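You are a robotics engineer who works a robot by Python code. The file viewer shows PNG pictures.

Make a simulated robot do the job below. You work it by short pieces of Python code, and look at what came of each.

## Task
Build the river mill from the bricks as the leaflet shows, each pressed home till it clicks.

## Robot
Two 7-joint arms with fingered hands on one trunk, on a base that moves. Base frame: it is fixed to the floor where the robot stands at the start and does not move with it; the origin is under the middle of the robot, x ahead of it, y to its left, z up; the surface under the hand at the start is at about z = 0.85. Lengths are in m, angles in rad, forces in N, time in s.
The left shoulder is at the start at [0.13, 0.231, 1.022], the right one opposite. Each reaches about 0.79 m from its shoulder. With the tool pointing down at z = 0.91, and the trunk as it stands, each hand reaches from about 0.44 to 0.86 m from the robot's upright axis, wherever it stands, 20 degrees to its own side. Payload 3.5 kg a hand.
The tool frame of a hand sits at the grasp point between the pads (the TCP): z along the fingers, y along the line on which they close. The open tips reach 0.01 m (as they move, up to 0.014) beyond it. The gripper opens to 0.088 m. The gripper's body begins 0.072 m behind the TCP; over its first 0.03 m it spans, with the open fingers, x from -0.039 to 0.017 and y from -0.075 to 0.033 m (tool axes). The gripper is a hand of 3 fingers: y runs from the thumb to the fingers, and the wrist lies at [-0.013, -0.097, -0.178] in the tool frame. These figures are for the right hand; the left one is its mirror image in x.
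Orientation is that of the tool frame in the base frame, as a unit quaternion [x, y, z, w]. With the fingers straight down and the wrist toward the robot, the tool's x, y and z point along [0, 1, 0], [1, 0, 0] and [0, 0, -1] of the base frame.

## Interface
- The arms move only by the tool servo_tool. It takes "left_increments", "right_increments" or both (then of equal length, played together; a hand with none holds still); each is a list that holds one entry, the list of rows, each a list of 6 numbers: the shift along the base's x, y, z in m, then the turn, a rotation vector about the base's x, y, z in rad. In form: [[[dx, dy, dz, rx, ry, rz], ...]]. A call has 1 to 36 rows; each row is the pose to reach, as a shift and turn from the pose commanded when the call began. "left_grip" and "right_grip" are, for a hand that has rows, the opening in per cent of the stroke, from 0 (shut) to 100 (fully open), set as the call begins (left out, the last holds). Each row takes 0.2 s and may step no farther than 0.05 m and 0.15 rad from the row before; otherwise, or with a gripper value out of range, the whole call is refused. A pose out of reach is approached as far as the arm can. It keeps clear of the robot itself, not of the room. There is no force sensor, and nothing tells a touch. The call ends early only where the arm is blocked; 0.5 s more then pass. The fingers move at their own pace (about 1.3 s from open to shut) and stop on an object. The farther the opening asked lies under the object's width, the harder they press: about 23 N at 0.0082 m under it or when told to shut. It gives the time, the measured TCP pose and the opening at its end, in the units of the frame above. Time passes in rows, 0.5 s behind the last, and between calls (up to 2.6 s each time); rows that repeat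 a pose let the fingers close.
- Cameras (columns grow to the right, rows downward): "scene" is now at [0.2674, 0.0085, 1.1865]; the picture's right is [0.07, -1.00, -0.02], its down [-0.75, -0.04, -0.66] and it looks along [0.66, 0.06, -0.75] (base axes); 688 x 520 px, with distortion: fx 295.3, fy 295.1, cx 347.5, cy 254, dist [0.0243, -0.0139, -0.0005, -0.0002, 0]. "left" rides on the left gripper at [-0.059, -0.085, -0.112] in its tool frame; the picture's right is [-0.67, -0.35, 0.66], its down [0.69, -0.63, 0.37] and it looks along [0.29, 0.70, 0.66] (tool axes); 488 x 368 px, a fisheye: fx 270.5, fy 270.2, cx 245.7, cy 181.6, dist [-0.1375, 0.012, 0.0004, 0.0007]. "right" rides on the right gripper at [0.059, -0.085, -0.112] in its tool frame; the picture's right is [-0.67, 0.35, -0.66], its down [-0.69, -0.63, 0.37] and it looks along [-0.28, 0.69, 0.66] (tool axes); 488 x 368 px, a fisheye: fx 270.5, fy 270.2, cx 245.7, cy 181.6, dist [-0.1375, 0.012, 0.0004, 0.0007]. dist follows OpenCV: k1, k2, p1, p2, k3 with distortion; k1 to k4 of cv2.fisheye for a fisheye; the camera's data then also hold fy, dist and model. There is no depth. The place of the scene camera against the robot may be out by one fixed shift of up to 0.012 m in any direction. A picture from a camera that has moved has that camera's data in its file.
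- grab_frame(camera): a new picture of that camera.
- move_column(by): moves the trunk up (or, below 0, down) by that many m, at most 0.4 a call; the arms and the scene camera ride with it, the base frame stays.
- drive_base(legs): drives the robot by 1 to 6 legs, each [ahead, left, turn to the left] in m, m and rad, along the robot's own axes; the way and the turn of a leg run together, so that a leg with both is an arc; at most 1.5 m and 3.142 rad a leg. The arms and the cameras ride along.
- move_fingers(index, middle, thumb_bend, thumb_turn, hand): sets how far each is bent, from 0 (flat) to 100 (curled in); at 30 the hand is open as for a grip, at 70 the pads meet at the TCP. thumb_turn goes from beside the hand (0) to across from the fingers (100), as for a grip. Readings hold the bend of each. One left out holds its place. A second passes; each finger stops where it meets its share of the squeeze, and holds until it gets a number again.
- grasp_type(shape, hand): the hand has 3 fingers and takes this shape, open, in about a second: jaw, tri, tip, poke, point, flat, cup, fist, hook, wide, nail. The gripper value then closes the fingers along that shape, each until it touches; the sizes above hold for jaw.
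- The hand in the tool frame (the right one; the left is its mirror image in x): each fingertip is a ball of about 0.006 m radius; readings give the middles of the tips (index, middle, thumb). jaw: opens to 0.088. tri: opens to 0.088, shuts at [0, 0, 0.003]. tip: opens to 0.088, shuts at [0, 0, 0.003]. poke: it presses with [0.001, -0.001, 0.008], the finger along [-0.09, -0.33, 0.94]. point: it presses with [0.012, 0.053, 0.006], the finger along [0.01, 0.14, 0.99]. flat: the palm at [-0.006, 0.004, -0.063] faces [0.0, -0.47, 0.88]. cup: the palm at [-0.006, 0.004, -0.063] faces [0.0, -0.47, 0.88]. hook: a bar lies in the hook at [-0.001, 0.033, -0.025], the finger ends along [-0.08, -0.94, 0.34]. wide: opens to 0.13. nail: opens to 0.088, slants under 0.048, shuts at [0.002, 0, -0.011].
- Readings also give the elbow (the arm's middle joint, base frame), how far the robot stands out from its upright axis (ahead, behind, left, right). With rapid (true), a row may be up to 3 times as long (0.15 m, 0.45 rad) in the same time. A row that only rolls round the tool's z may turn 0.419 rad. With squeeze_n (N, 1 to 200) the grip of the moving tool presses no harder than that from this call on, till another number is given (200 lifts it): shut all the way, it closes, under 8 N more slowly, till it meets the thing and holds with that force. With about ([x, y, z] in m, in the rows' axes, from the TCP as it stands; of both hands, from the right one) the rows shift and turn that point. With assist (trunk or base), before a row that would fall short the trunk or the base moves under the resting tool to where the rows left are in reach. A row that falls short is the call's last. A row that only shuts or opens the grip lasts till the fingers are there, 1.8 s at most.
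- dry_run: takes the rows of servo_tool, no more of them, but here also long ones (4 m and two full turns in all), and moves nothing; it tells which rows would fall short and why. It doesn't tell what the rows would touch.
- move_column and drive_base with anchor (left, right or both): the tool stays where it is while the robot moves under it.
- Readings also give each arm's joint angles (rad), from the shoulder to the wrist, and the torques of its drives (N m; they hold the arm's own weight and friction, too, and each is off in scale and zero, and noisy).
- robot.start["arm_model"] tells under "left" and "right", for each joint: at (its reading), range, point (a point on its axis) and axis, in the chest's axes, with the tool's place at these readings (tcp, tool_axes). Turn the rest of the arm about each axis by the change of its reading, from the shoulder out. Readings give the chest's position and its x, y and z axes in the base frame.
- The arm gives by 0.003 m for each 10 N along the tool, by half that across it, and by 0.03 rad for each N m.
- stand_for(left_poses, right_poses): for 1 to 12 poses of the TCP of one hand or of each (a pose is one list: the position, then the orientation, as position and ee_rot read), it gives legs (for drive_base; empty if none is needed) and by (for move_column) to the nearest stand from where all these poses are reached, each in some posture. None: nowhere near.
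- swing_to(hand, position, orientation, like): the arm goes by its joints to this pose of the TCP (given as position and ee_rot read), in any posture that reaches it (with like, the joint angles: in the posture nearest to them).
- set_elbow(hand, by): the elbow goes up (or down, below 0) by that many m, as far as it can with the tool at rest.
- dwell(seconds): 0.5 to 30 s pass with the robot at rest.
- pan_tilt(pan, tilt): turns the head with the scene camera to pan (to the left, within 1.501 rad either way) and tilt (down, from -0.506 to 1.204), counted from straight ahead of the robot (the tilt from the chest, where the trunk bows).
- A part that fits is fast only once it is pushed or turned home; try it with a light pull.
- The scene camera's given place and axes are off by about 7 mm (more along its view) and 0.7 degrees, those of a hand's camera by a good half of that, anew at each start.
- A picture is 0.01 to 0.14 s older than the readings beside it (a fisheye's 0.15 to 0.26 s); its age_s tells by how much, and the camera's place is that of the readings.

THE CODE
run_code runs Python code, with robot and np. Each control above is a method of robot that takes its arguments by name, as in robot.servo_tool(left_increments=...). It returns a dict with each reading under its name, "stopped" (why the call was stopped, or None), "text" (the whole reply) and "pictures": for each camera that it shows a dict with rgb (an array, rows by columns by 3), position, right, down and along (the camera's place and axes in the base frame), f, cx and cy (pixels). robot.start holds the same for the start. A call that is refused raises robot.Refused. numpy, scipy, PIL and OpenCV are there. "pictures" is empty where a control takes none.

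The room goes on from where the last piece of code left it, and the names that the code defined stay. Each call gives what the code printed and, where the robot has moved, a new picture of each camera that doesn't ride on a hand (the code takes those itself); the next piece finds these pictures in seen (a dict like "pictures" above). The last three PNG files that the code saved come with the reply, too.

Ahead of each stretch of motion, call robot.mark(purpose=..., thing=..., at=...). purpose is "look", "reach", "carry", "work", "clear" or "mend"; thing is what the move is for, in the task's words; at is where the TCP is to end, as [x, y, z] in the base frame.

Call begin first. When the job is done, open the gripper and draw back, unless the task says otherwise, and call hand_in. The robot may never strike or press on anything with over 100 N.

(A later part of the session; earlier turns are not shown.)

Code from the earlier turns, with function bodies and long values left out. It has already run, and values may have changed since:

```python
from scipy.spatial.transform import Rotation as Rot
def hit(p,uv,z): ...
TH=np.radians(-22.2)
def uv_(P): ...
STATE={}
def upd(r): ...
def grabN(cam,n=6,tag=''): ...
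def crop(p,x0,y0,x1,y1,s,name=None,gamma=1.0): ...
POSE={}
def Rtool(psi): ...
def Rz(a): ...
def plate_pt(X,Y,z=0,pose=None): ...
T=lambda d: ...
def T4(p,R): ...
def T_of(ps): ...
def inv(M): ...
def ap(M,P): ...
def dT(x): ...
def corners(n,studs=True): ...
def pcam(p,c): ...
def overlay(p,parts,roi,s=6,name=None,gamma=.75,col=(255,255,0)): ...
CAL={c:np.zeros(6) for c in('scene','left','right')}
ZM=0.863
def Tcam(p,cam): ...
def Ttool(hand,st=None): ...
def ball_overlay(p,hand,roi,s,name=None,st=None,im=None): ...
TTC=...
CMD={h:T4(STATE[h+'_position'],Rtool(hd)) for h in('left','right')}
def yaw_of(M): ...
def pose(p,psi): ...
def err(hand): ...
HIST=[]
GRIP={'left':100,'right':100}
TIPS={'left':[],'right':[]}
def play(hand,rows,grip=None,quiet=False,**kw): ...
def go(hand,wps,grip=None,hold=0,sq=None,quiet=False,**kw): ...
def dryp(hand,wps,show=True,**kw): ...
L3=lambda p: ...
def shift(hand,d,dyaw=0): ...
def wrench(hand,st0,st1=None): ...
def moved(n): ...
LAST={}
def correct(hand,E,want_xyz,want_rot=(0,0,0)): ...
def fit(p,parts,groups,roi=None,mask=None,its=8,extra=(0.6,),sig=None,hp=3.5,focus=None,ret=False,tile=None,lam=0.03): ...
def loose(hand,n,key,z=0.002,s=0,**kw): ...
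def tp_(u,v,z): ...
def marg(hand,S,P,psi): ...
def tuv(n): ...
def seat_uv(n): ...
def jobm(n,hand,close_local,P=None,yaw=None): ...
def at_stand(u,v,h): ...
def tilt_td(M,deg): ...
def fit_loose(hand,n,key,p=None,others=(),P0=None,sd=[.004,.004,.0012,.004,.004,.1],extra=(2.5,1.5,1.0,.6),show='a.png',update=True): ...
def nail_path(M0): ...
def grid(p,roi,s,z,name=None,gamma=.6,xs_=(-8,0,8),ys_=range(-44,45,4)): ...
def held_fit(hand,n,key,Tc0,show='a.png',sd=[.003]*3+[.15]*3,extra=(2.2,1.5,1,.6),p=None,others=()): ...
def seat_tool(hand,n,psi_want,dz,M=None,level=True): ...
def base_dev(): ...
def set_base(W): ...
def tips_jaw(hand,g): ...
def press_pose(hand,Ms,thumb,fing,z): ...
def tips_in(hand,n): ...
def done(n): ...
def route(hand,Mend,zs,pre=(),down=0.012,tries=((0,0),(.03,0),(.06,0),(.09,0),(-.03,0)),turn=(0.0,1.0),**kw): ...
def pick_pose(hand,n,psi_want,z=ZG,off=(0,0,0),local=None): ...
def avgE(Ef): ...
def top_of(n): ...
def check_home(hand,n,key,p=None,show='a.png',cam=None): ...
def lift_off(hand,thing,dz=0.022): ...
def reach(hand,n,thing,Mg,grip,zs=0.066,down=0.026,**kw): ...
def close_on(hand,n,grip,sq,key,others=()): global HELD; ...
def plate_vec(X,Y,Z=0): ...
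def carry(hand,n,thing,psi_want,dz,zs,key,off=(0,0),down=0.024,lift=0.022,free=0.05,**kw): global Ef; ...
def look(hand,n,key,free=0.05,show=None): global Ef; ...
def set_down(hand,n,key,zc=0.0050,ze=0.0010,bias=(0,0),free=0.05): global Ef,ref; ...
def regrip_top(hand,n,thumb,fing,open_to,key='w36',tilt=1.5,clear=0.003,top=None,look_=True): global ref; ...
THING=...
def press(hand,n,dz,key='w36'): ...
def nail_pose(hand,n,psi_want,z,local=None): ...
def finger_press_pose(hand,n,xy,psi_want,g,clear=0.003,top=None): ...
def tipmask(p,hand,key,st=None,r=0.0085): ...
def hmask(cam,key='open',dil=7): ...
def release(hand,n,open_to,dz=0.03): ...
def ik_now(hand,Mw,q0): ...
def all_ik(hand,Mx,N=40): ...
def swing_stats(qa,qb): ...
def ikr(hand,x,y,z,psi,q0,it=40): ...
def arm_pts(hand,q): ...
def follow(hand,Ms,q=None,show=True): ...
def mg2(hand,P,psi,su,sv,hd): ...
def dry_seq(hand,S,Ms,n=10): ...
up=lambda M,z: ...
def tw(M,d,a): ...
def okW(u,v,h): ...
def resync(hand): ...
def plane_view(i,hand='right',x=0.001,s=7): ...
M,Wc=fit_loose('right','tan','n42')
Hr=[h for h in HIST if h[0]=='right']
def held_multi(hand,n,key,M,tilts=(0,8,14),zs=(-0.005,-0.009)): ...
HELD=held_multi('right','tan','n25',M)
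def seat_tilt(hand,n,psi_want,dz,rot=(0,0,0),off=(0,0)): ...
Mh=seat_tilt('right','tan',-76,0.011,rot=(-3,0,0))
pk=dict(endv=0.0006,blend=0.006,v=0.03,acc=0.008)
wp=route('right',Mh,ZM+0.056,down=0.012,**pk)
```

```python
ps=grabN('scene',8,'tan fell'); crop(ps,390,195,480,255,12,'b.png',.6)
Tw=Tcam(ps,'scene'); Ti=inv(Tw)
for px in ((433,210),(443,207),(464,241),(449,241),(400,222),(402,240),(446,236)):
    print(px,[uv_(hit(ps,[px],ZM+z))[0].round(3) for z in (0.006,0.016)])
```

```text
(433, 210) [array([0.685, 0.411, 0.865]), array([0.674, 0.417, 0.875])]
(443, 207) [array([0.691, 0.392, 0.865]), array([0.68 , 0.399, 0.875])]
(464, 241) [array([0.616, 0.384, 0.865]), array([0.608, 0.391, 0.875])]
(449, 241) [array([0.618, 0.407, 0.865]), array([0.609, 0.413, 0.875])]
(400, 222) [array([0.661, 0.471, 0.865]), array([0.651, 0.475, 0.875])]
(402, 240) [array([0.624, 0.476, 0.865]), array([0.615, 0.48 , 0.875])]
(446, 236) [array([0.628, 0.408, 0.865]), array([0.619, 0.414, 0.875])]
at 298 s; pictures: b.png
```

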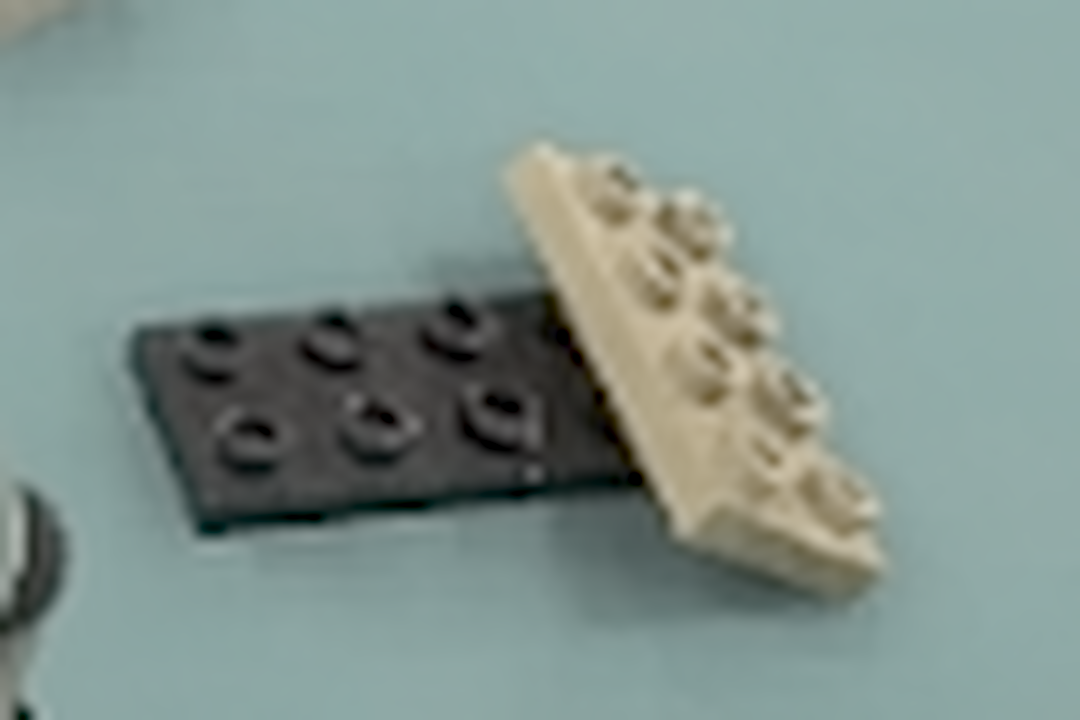

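```python
out=[]
for tilt in (20,30,40):
    for yaw in (2,10):
        c=tp_(0.650,0.400,0); c[2]=ZM+0.016*np.sin(np.radians(tilt)); W0=T4(c,Rz(T(yaw))@Rot.from_rotvec([np.radians(tilt),0,0]).as_matrix())
        parts=[('tan',Ti@W0),('black',Ti@T_of(POSE['black']))]
        f=fit(ps,parts,[dict(idx=[0],T=parts[0][1],sd=[.005,.005,.004,.2,.03,.15]),dict(idx=[1],T=parts[1][1],sd=[.003,.003,.0005,.003,.003,.05])],extra=(2.5,1.5,1,.6)); W=Tw@f['parts'][0][1]
        out.append((f['expl'],W,f)); print(round(f['expl'],3),uv_(W[:3,3])[0],Rot.from_matrix(Rz(-TH)@W[:3,:3]).as_euler('xyz',degrees=True).round(1),'low corners',((ap(W,corners('tan'))[:4,2]-ZM)*1e3).round(1))
e,Wt,f=max(out,key=lambda o:o[0]); overlay(ps,f['parts'],(390,195,480,255),12,'b.png',gamma=.6); Wb=Tw@f['parts'][1][1]; print(uv_(Wb[:3,3]),tuv('black'),np.degrees(np.arctan2(Wb[1,0],Wb[0,0])-TH))
```

```text
0.95 [0.6429 0.407  0.8633] [30.1 -0.9  3.7] low corners [-4.  -3.  13.1 12. ]
0.946 [0.6431 0.4069 0.8632] [30.2 -1.   3.7] low corners [-4.2 -3.1 13.  11.9]
0.952 [0.6427 0.4072 0.8636] [30.1 -1.1  3.7] low corners [-3.8 -2.6 13.4 12.2]
0.95 [0.6424 0.4073 0.8639] [30.2 -0.9  3.5] low corners [-3.5 -2.5 13.6 12.6]
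0.953 [0.6418 0.4078 0.8644] [30.5 -0.9  3.9] low corners [-3.  -2.  14.2 13.3]
0.954 [0.6417 0.4079 0.8646] [30.3 -0.6  3.6] low corners [-2.7 -2.  14.2 13.5]
[[0.6423 0.4415 0.8586]] (array([0.6419, 0.4421]), np.float64(-86.56823529430658)) -86.61485612703542
at 298 s; pictures: b.png
```

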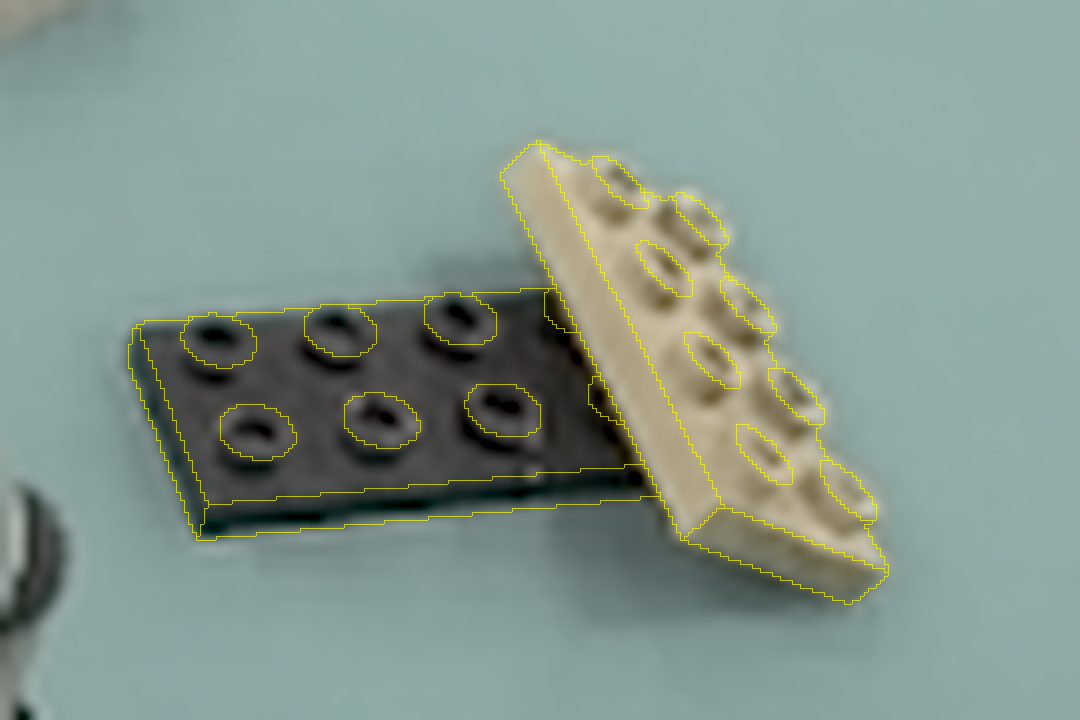

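```python
ray=Wt[:3,3]-Tw[:3,3]; Wt2=Wt.copy(); Wt2[:3,3]+=ray*(0.0022/ray[2]); Wt2[:3,:3]=Rz(T(3.6))@Rot.from_rotvec([np.radians(30.2),0,0]).as_matrix(); print(uv_(Wt2[:3,3]))
def grip_on(W,x=0.004,z=0.0075):   # tool closing along the part's +x, fingers at +x
    return W@T4([0.0007,x,z],Rtool(0))
Mg=grip_on(Wt2); back=lambda M,d:M@T4([0,0,-d],np.eye(3))
Mu=pose(CMD['right'][:3,3]+[0,0,0.03],yaw_of(CMD['right']))
Hp=inv(Mg)@Wt2; Mse=seat_tool('right','tan',14,0.004,M=Hp)
print(dryp('right',[Mu,back(Mg,0.05),Mg,up(Mg,.03),up(Mse,.025),Mse,up(Mse,-.012)],show=False))
```

```text
[[0.6396 0.4093 0.8668]]
every row is in reach
at 298 s; pictures: scene
```

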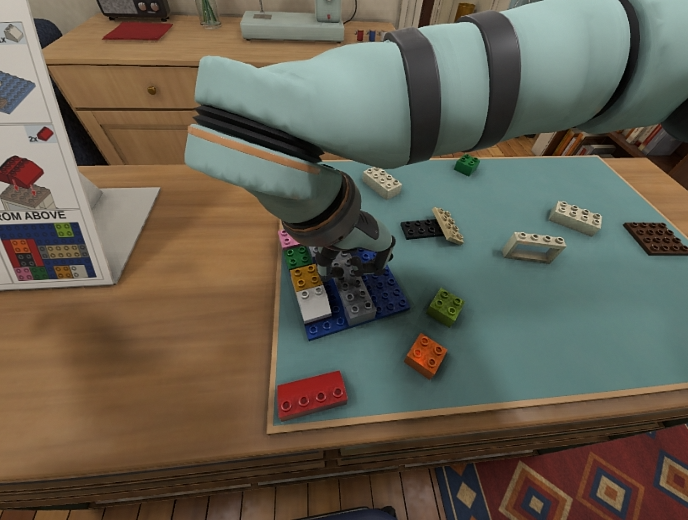

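```python
robot.mark(purpose='mend',thing=THING['tan'],at=L3(Mg[:3,3]))
Mpre=back(Mg,0.040); mid=T4(0.5*(Mu[:3,3]+Mpre[:3,3]),Rot.from_rotvec(0.5*Rot.from_matrix(Mpre[:3,:3]@Mu[:3,:3].T).as_rotvec()).as_matrix()@Mu[:3,:3]); mid[2,3]=ZM+0.066
go('right',[up(CMD['right'],0.022),mid,Mpre],grip=40,sq=200,endv=0.002,blend=0.008)
r=upd(robot.grasp_type(shape='jaw',hand='right')); GRIP['right']=100
def fit6(hand,n,W0,key,others=(),show='a.png',sd=[.004,.004,.003,.05,.03,.08],p=None):
    p=p or grabN(hand,5,n); Tc=Tcam(p,hand); Ti=inv(Tc); C=TTC[hand]@dT(CAL[hand]); parts=[(n,Ti@W0)]+[(m,Ti@T_of(POSE[m])) for m in others]
    f=fit(p,parts,[dict(idx=[0],T=parts[0][1],sd=sd)]+[dict(idx=[i],T=parts[i][1],sd=[.004,.004,.002,.004,.004,.05]) for i in range(1,len(parts))],mask=hmask(hand,key,9),extra=(2.5,1.5,1,.6))
    M=C@f['parts'][0][1]; W=Tc@f['parts'][0][1]
    print(n,'in tool',(M[:3,3]*1e3).round(1),'rot',np.degrees(Rot.from_matrix(M[:3,:3]@Rtool(0)).as_rotvec()).round(1),'table',uv_(W[:3,3])[0],Rot.from_matrix(Rz(-TH)@W[:3,:3]).as_euler('xyz',degrees=True).round(1),f"expl {f['expl']:.2f}",'tips',(ap(inv(M),np.array(STATE[hand+'_fingertips']))*1e3).round(1).tolist())
    if show:
        c=pcam(p,f['parts'][0][1][:3,3])[0].astype(int); x0=int(np.clip(c[0]-110,0,268)); y0=int(np.clip(c[1]-100,0,168)); roi=(x0,y0,x0+220,y0+200)
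        ball_overlay(p,hand,roi,5,show,im=overlay(p,f['parts'],roi,5,None,gamma=.55))
    return M,W
M,W=fit6('right','tan',Wt2,'w72',others=('black',)); print(((ap(W,corners('tan'))[:4,2]-ZM)*1e3).round(1),err('right'))
```

```text
t301.8 right cmd [0.741  0.1177 0.9099] psi 3.6 err [-0.16  0.24 -1.26  0.16  0.23 -0.13] gap 0.0351 elbow z 1.0892
tan in tool [-2.6 -1.7 45.9] rot [0.9 1.  0.2] table [0.6384 0.4089 0.8693] [31.4  1.1  3.8] expl 0.95 tips [[48.7, 8.7, 44.1], [46.2, -5.4, 42.4], [-48.3, 5.0, 42.8]]
[ 2.8  1.5 18.2 19.5] [-0.2638  0.2383 -1.2558  0.1598  0.2251 -0.1291]
at 303 s; pictures: scene, a.png
```

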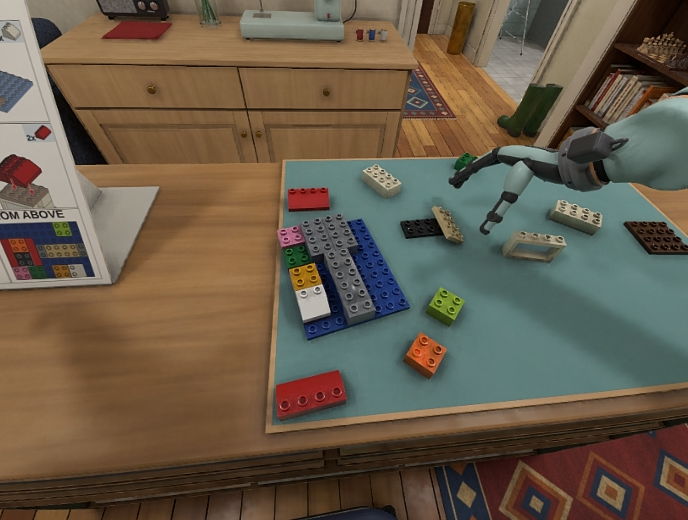

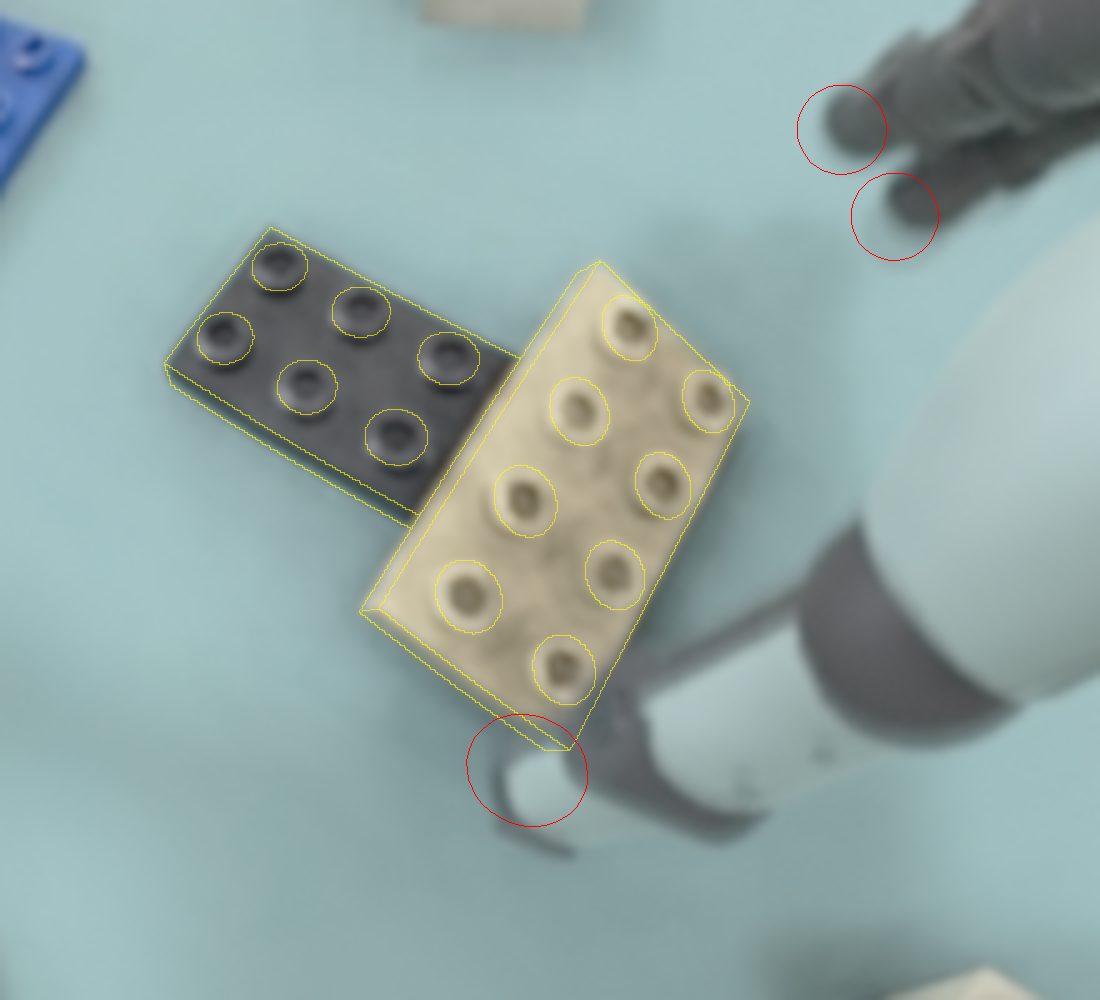

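```python
ref=dict(STATE); Mg=CMD['right']@T4(M[:3,3]-[-0.004,-0.0007,0.0068],np.eye(3))
go('right',[Mg],grip=86,v=0.012,acc=0.008,endv=0.001); print('F',wrench('right',ref).round(1))
M,W=fit6('right','tan',W,'w72',others=('black',)); print((ap(Ttool('right'),np.array(STATE['right_fingertips']))[:,2]-ZM)*1e3)
```

```text
t306.8 right cmd [0.7467 0.1377 0.8768] psi 3.6 err [-1.3  -0.72  0.23  0.16  0.23 -0.13] gap 0.0741 elbow z 1.0805
F [ 0.3 -0.3  0.2]
tan in tool [-4.2  0.6  9.1] rot [-0.2  0.6 -0.1] table [0.6398 0.4104 0.8666] [30.9  0.   3.3] expl 0.95 tips [[43.8, 9.1, 5.1], [42.9, -4.9, 6.1], [-45.1, 4.3, 7.0]]
[17.2923 10.9283 16.4768]
at 307 s; pictures: scene, a.png
```

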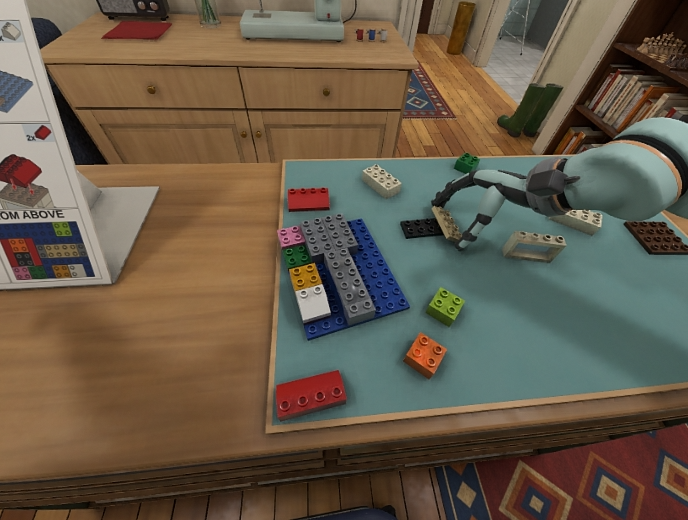

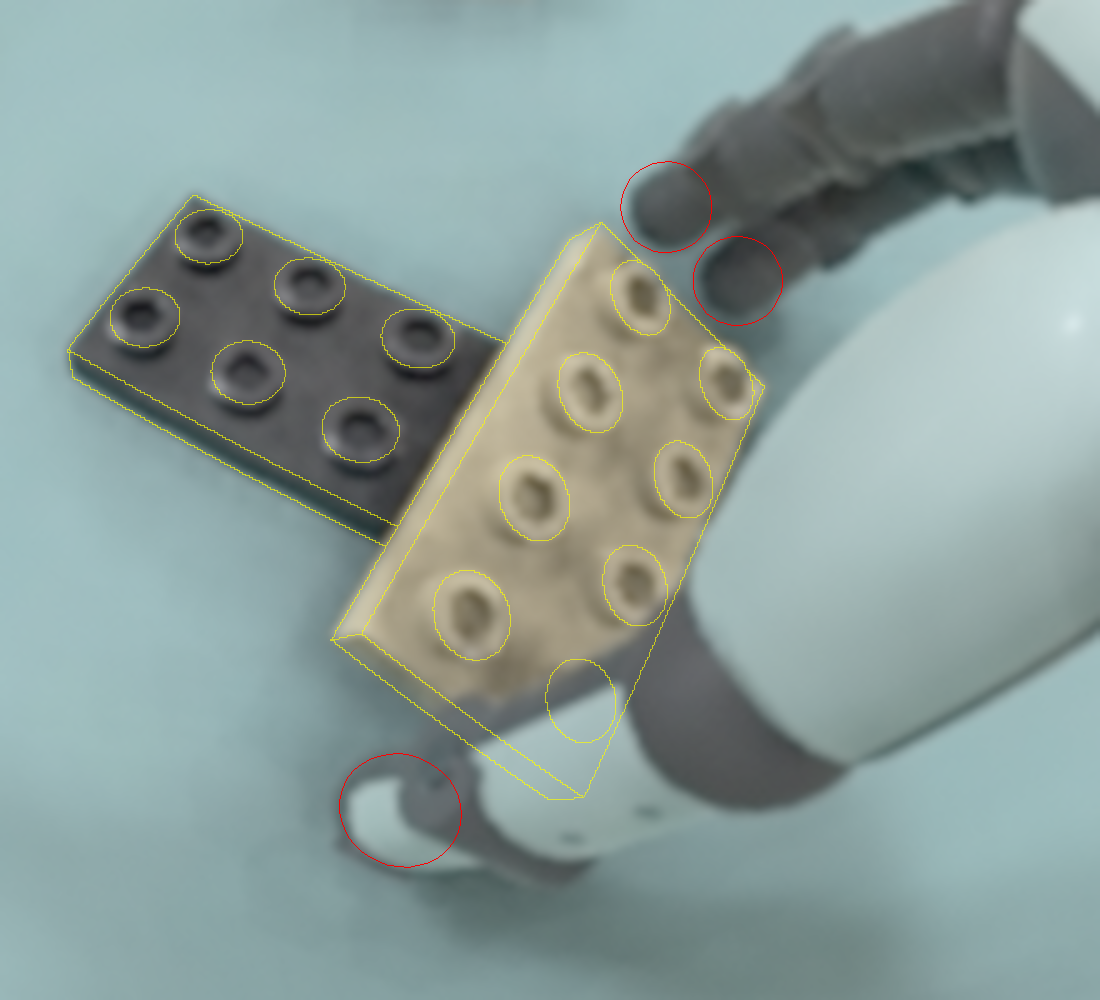

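```python
go('right',[CMD['right']@T4([0.0003,0.0004,0.0026],np.eye(3))],endv=0.002,quiet=True)
play('right',[[0]*6],grip=58,squeeze_n=6); print('F',wrench('right',ref).round(1))
M,W=fit6('right','tan',W,'w72',others=('black',)); HELD=M
```

```text
t308.3 right cmd [0.7476 0.1391 0.8747] psi 3.6 err [-0.98  0.02 -1.08  0.18  0.24 -0.22] gap 0.0593 elbow z 1.0777
F [ 0.7 -0.3 -0.2]
tan in tool [-5.3 -0.   5.4] rot [-0.3 -1.  -0.9] table [0.6392 0.409  0.8667] [29.2 -0.4  4.2] expl 0.96 tips [[34.9, 9.8, 2.3], [35.5, -4.6, 1.7], [-35.3, 5.9, 4.0]]
at 308 s; pictures: scene, a.png
```

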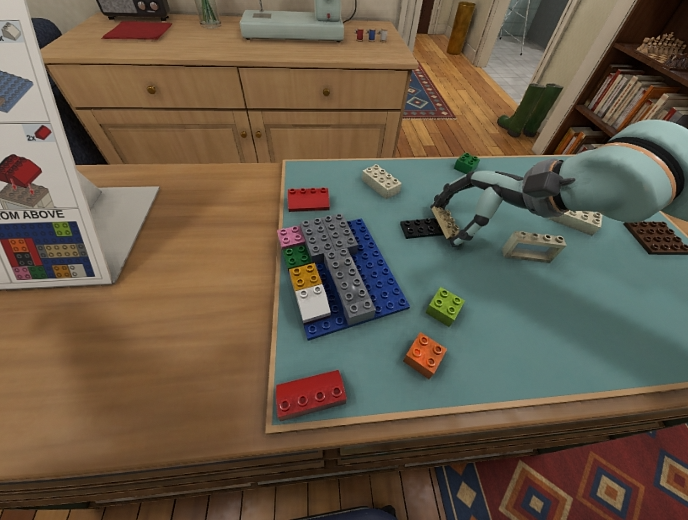

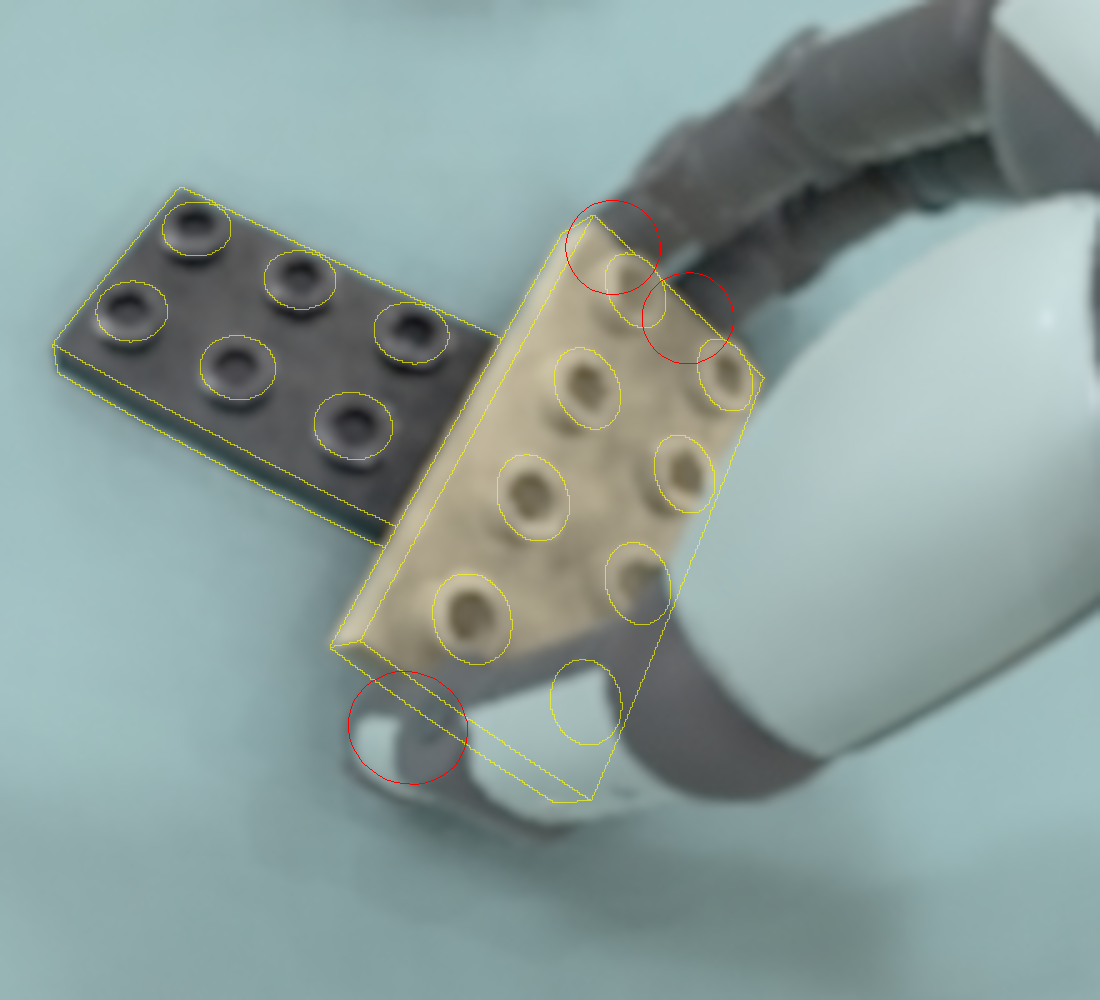

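```python
robot.mark(purpose='carry',thing=THING['tan'],at=L3(seat_tool('right','tan',14,0.004)[:3,3]))
Mh=seat_tilt('right','tan',14,0.013); print(uv_(Mh[:3,3]),Mh[:3,2])
pk=dict(endv=0.0006,blend=0.006,v=0.036,acc=0.011)
wp=route('right',Mh,ZM+0.064,pre=[T4(back(CMD['right'],0.008)[:3,3]+[0,0,0.012],CMD['right'][:3,:3])],down=0.014,**pk); go('right',wp,**pk)
look('right','tan','w72',free=0.08,show='b.png'); base_dev(); print(tips_in('right','tan'))
```

```text
[[0.5396 0.5756 0.9029]] [-0.0024  0.0179 -0.9998]
t311.4 right cmd [0.7171 0.329  0.9029] psi 12.7 err [-1.1   0.05  0.22  0.2   0.01 -0.19] gap 0.0588 elbow z 1.1368
tan vs seat dXYZ [ 0.2  -2.98 12.27] rot [-1.28 -0.36 -0.96] expl 0.95 sd mm [[0.03, 0.01, 0.05], [0.19, 0.12, 0.22]] | base shift [-0.3  2.   0.5  0.   0.1  0.4]
   in tool [-5.1  -0.52  5.46] tilt [-0.1 -0. ]
   scene dXYZ [-0.22 -2.22 11.88] rot [-1.44  0.62 -0.89] expl 0.90 chi 2.7 => fused [-0.18 -2.61 11.75] +- [0.5  0.36 0.73]
base off: mm [-0.4  1.8  0.5] deg [0.01 0.06 0.37]
[[-35.3, -12.2, 14.6], [-35.8, 2.2, 14.0], [34.9, -9.0, 16.5]]
at 311 s; pictures: scene, a.png, b.png
```

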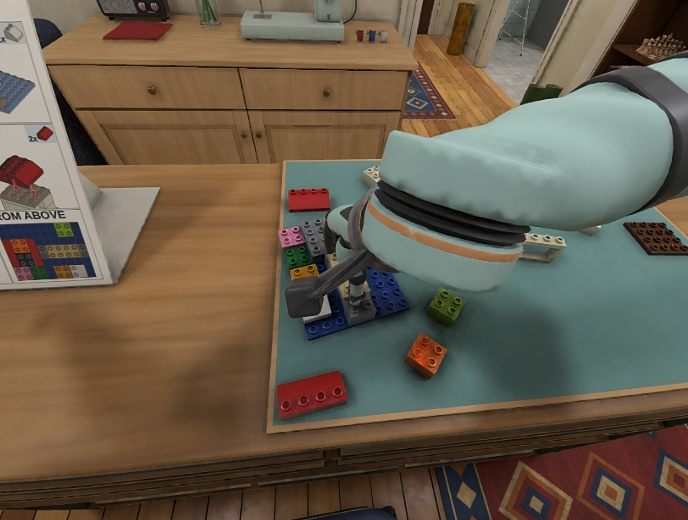

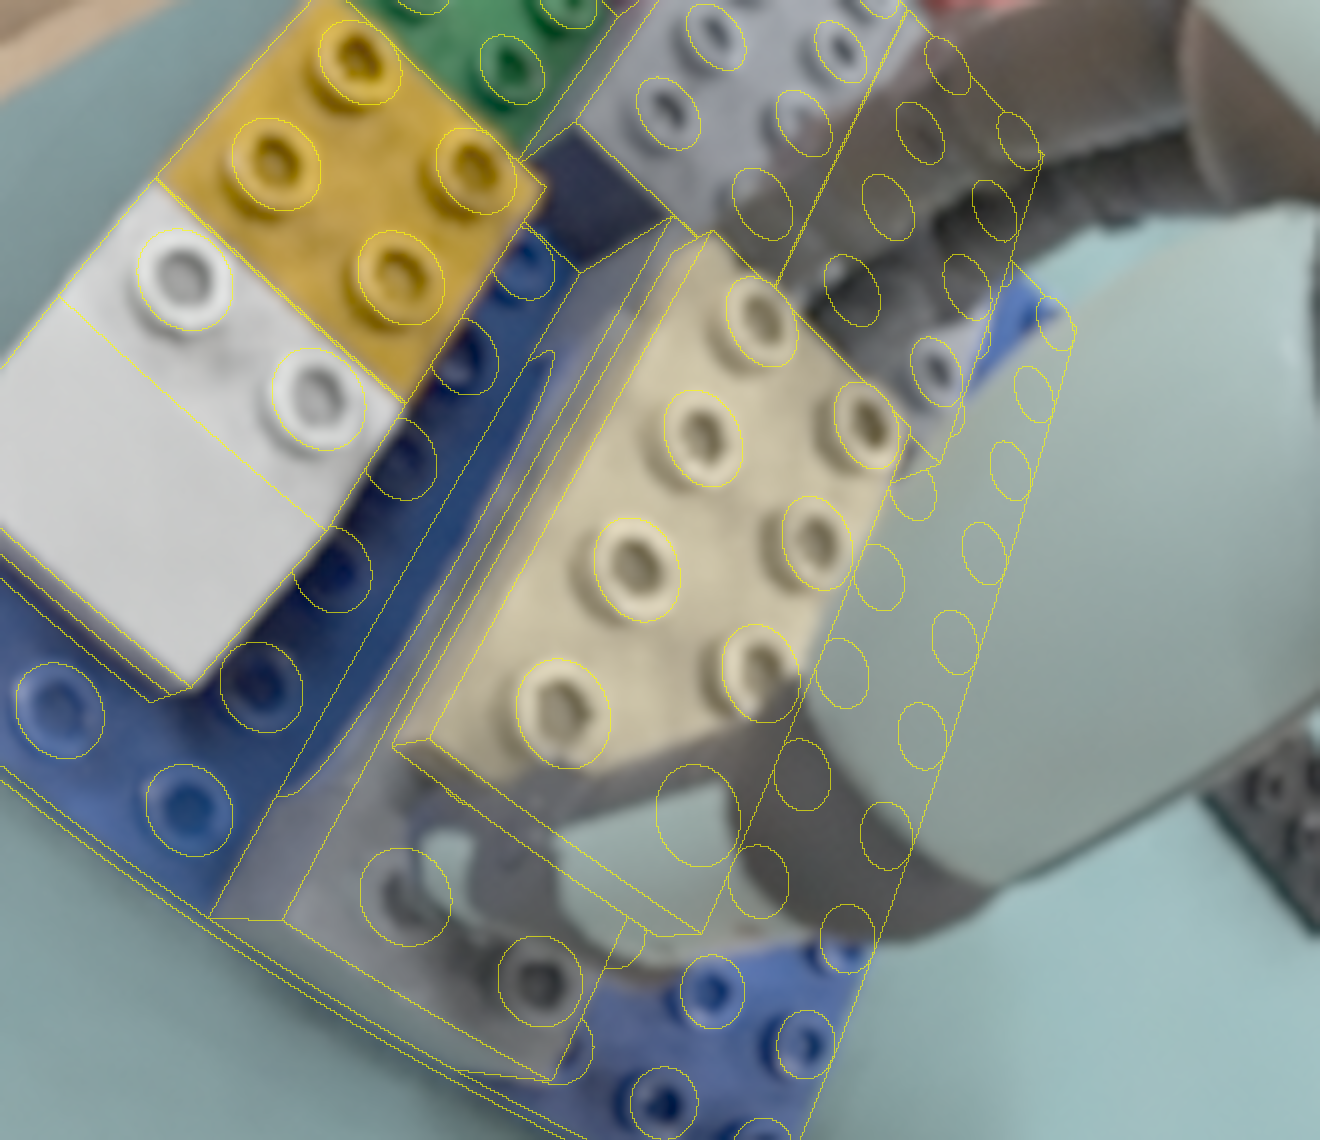

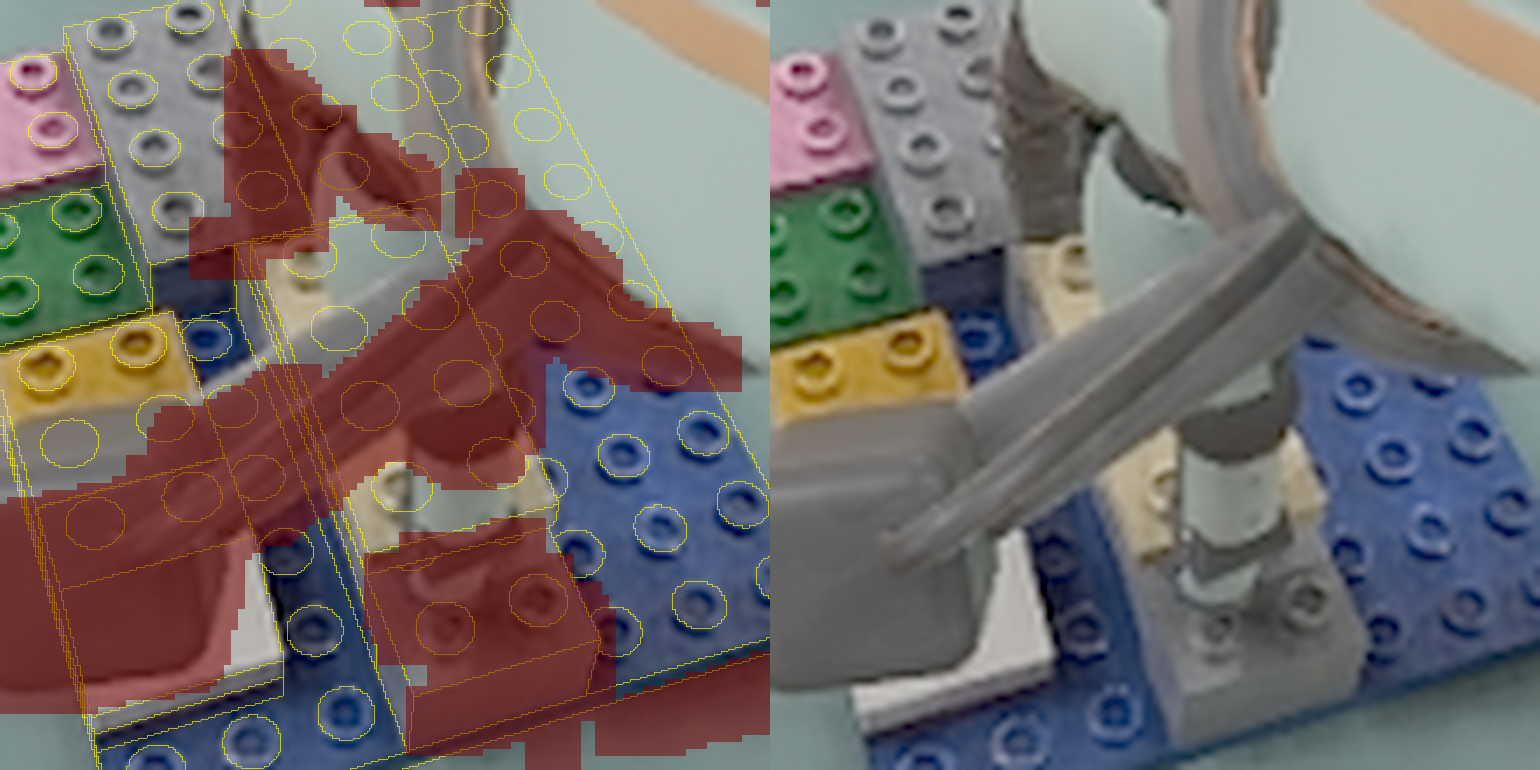

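```python
Ef=LAST['E'].copy(); Ef[1,3]=-0.0028; ref=dict(STATE)
go('right',[correct('right',Ef,[0,0,0.0095]),correct('right',Ef,[0,0,0.0062])],v=0.004,acc=0.004,endv=0.001,blend=0.0005); print('F',wrench('right',ref).round(1))
look('right','tan','w72',free=0.08,show='b.png'); base_dev(); print(tips_in('right','tan'))
```

```text
t312.1 right cmd [0.7168 0.3264 0.8967] psi 13.7 err [-0.1   0.51  0.8   0.37 -0.05 -0.25] gap 0.0586 elbow z 1.1394
F [-1.1 -0.8  7.7]
tan vs seat dXYZ [0.55 0.51 8.96] rot [ 0.19 -0.53  0.52] expl 0.96 sd mm [[0.03, 0.01, 0.04], [0.18, 0.12, 0.21]] | base shift [-0.6  1.8 -1.2  0.   0.2  0.4]
   in tool [-5.62 -0.62  5.17] tilt [0.3 0.5]
   scene dXYZ [0.66 0.73 8.51] rot [ 0.16 -0.51  0.2 ] expl 0.88 chi 1.0 => fused [0.57 0.55 8.89] +- [0.5  0.37 0.72]
base off: mm [-0.7  1.6 -1. ] deg [0.02 0.23 0.39]
[[-34.9, -9.8, 11.1], [-35.6, 4.6, 10.7], [35.9, -4.4, 11.8]]
at 312 s; pictures: scene, a.png, b.png
```

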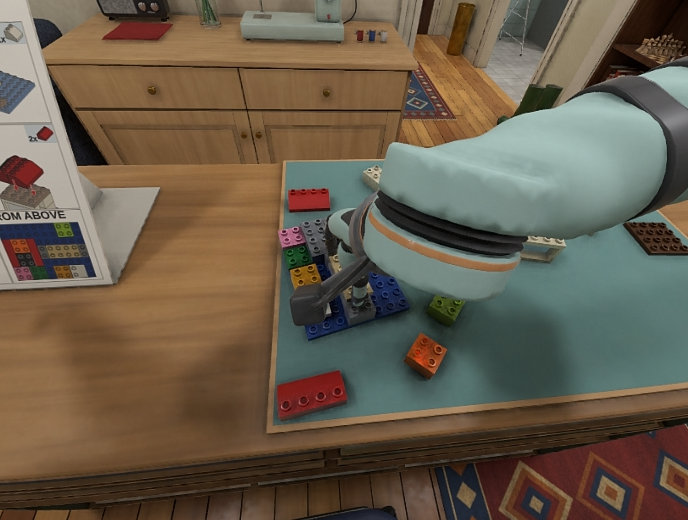

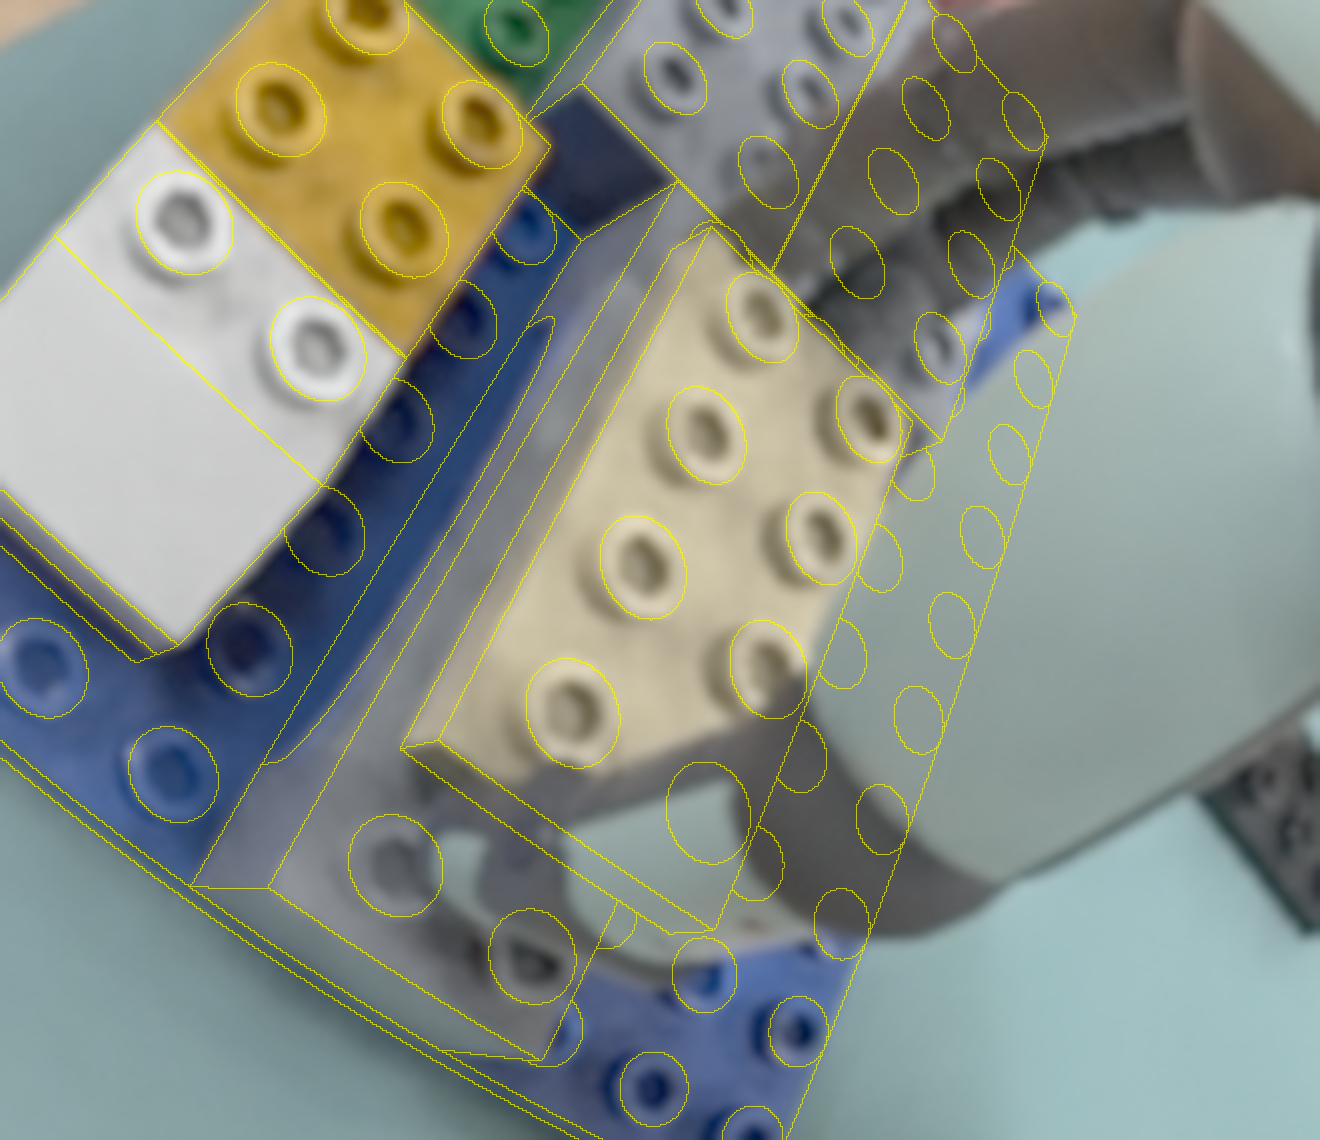

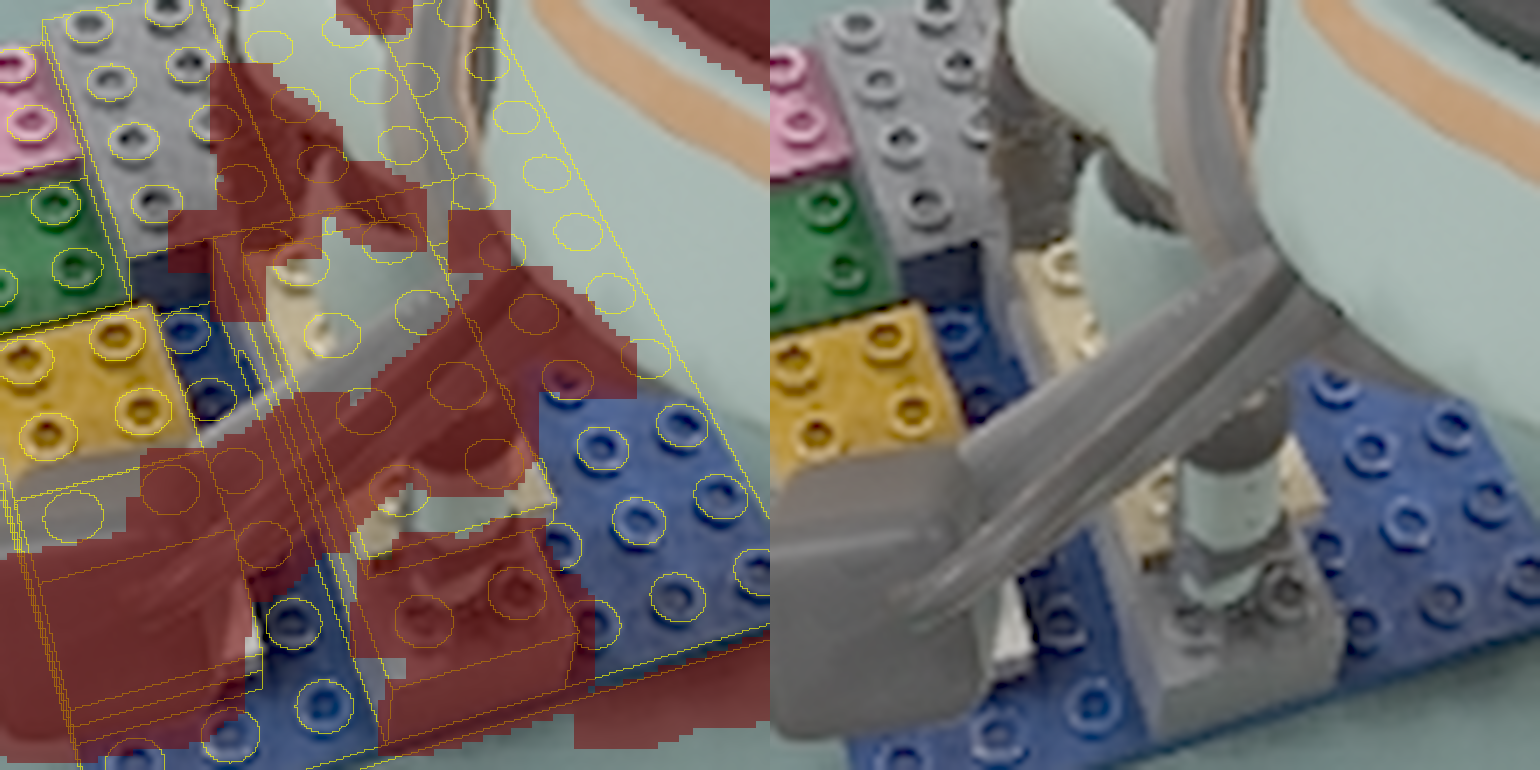

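```python
d=plate_vec(-0.0005,-0.0005)
go('right',[shift('right',d+[0,0,0.0019],np.radians(-0.4))],endv=0.003,quiet=True); print('F',wrench('right',ref).round(1))
play('right',[[0,0,0.0003,0,0,0]]*2,grip=80,squeeze_n=200); print('F',wrench('right',ref).round(1))
loose('right','tan','w72',z=0.003,N=4,free=0.08,extra=(1.8,1,.6)); base_dev(); print(tips_in('right','tan'))
```

```text
F [-0.2  0.6  0.1]
t313.9 right cmd [0.7174 0.3268 0.8989] psi 13.3 err [-0.87 -0.02 -0.9   0.45  0.02  0.15] gap 0.07 elbow z 1.1402
F [-0.5 -0.1  0.8]
tan vs seat dXYZ [0.21 0.12 4.74] rot [-7.38  0.68  0.35] expl 0.95 sd mm [[0.03, 0.01, 0.04], [0.16, 0.13, 0.19]] | base shift [-0.1  0.  -0.2 -0.   0.1 -0. ]
base off: mm [0.4 1.9 0.1] deg [ 0.04 -0.03  0.23]
[[-40.9, -9.9, 10.1], [-40.9, 4.8, 10.8], [42.4, -5.2, 11.3]]
at 314 s; pictures: scene, a.png
```

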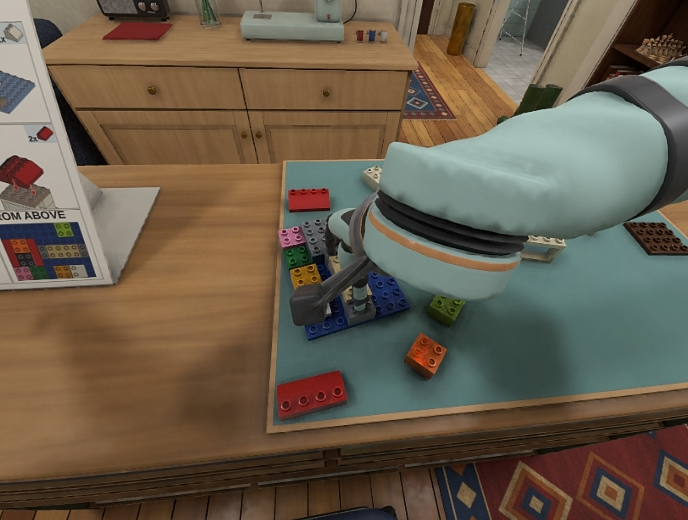

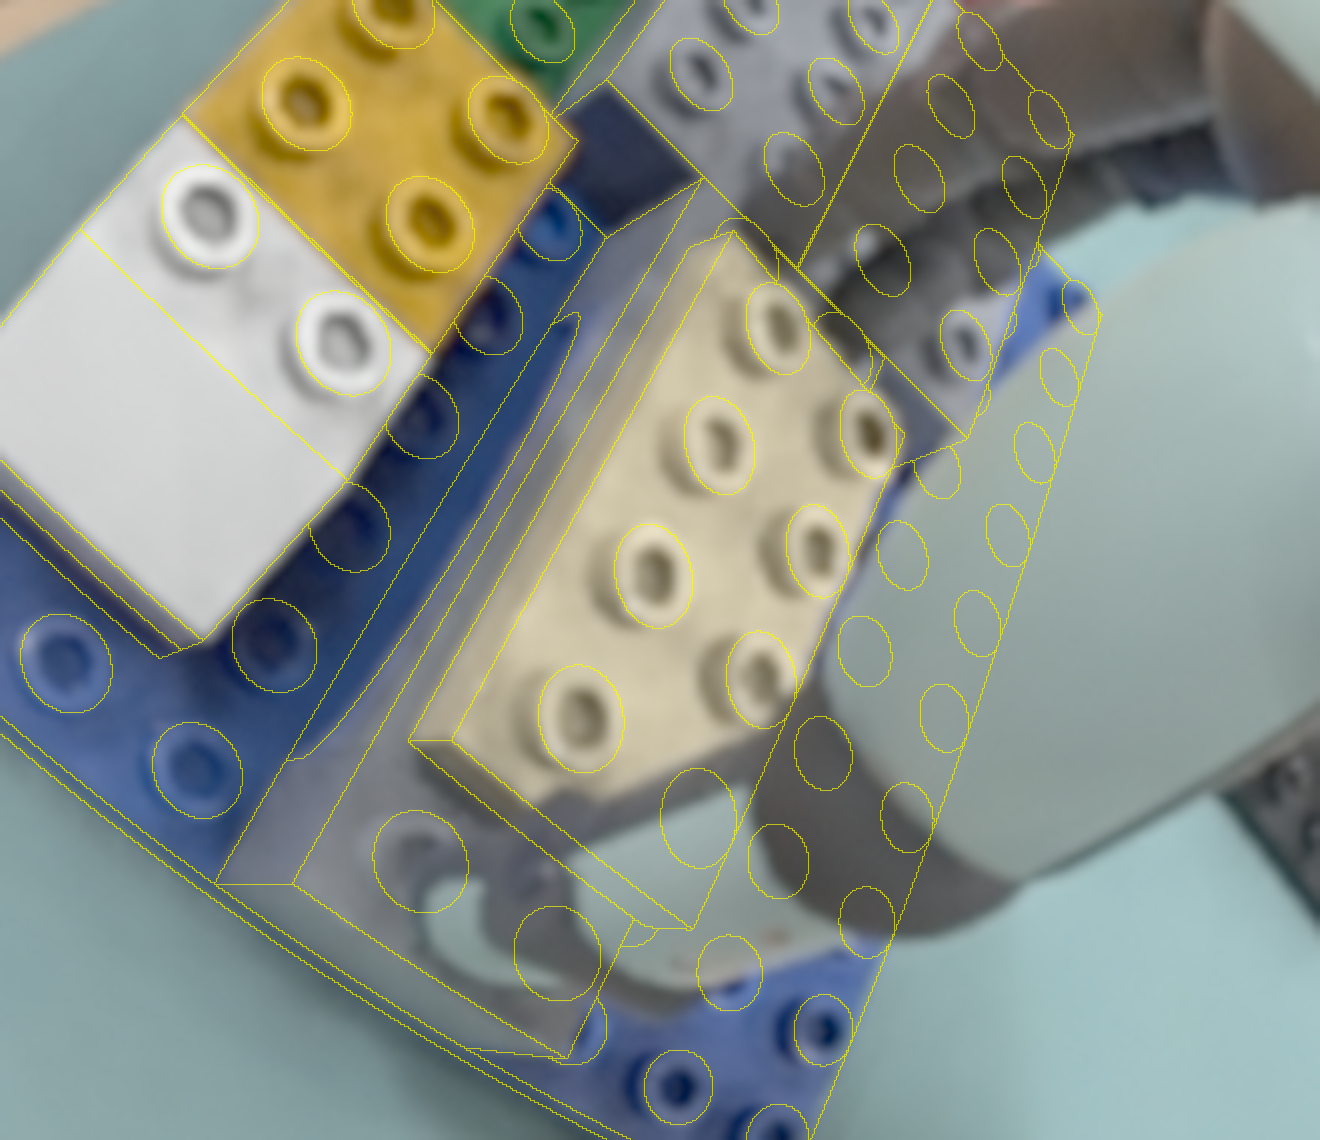

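```python
loose('right','tan','w72',z=0.003,N=4,free=0.12,extra=(1.8,1,.6)); print(LAST['p'].get('age_s')); crop(LAST['p'],120,120,300,300,6,'b.png',.7)
```

```text
tan vs seat dXYZ [0.2  0.11 4.72] rot [-7.41  0.7   0.37] expl 0.95 sd mm [[0.03, 0.01, 0.04], [0.16, 0.13, 0.19]] | base shift [-0.1  0.  -0.2 -0.   0.1 -0. ]
0.202
at 314 s; pictures: a.png, b.png
```

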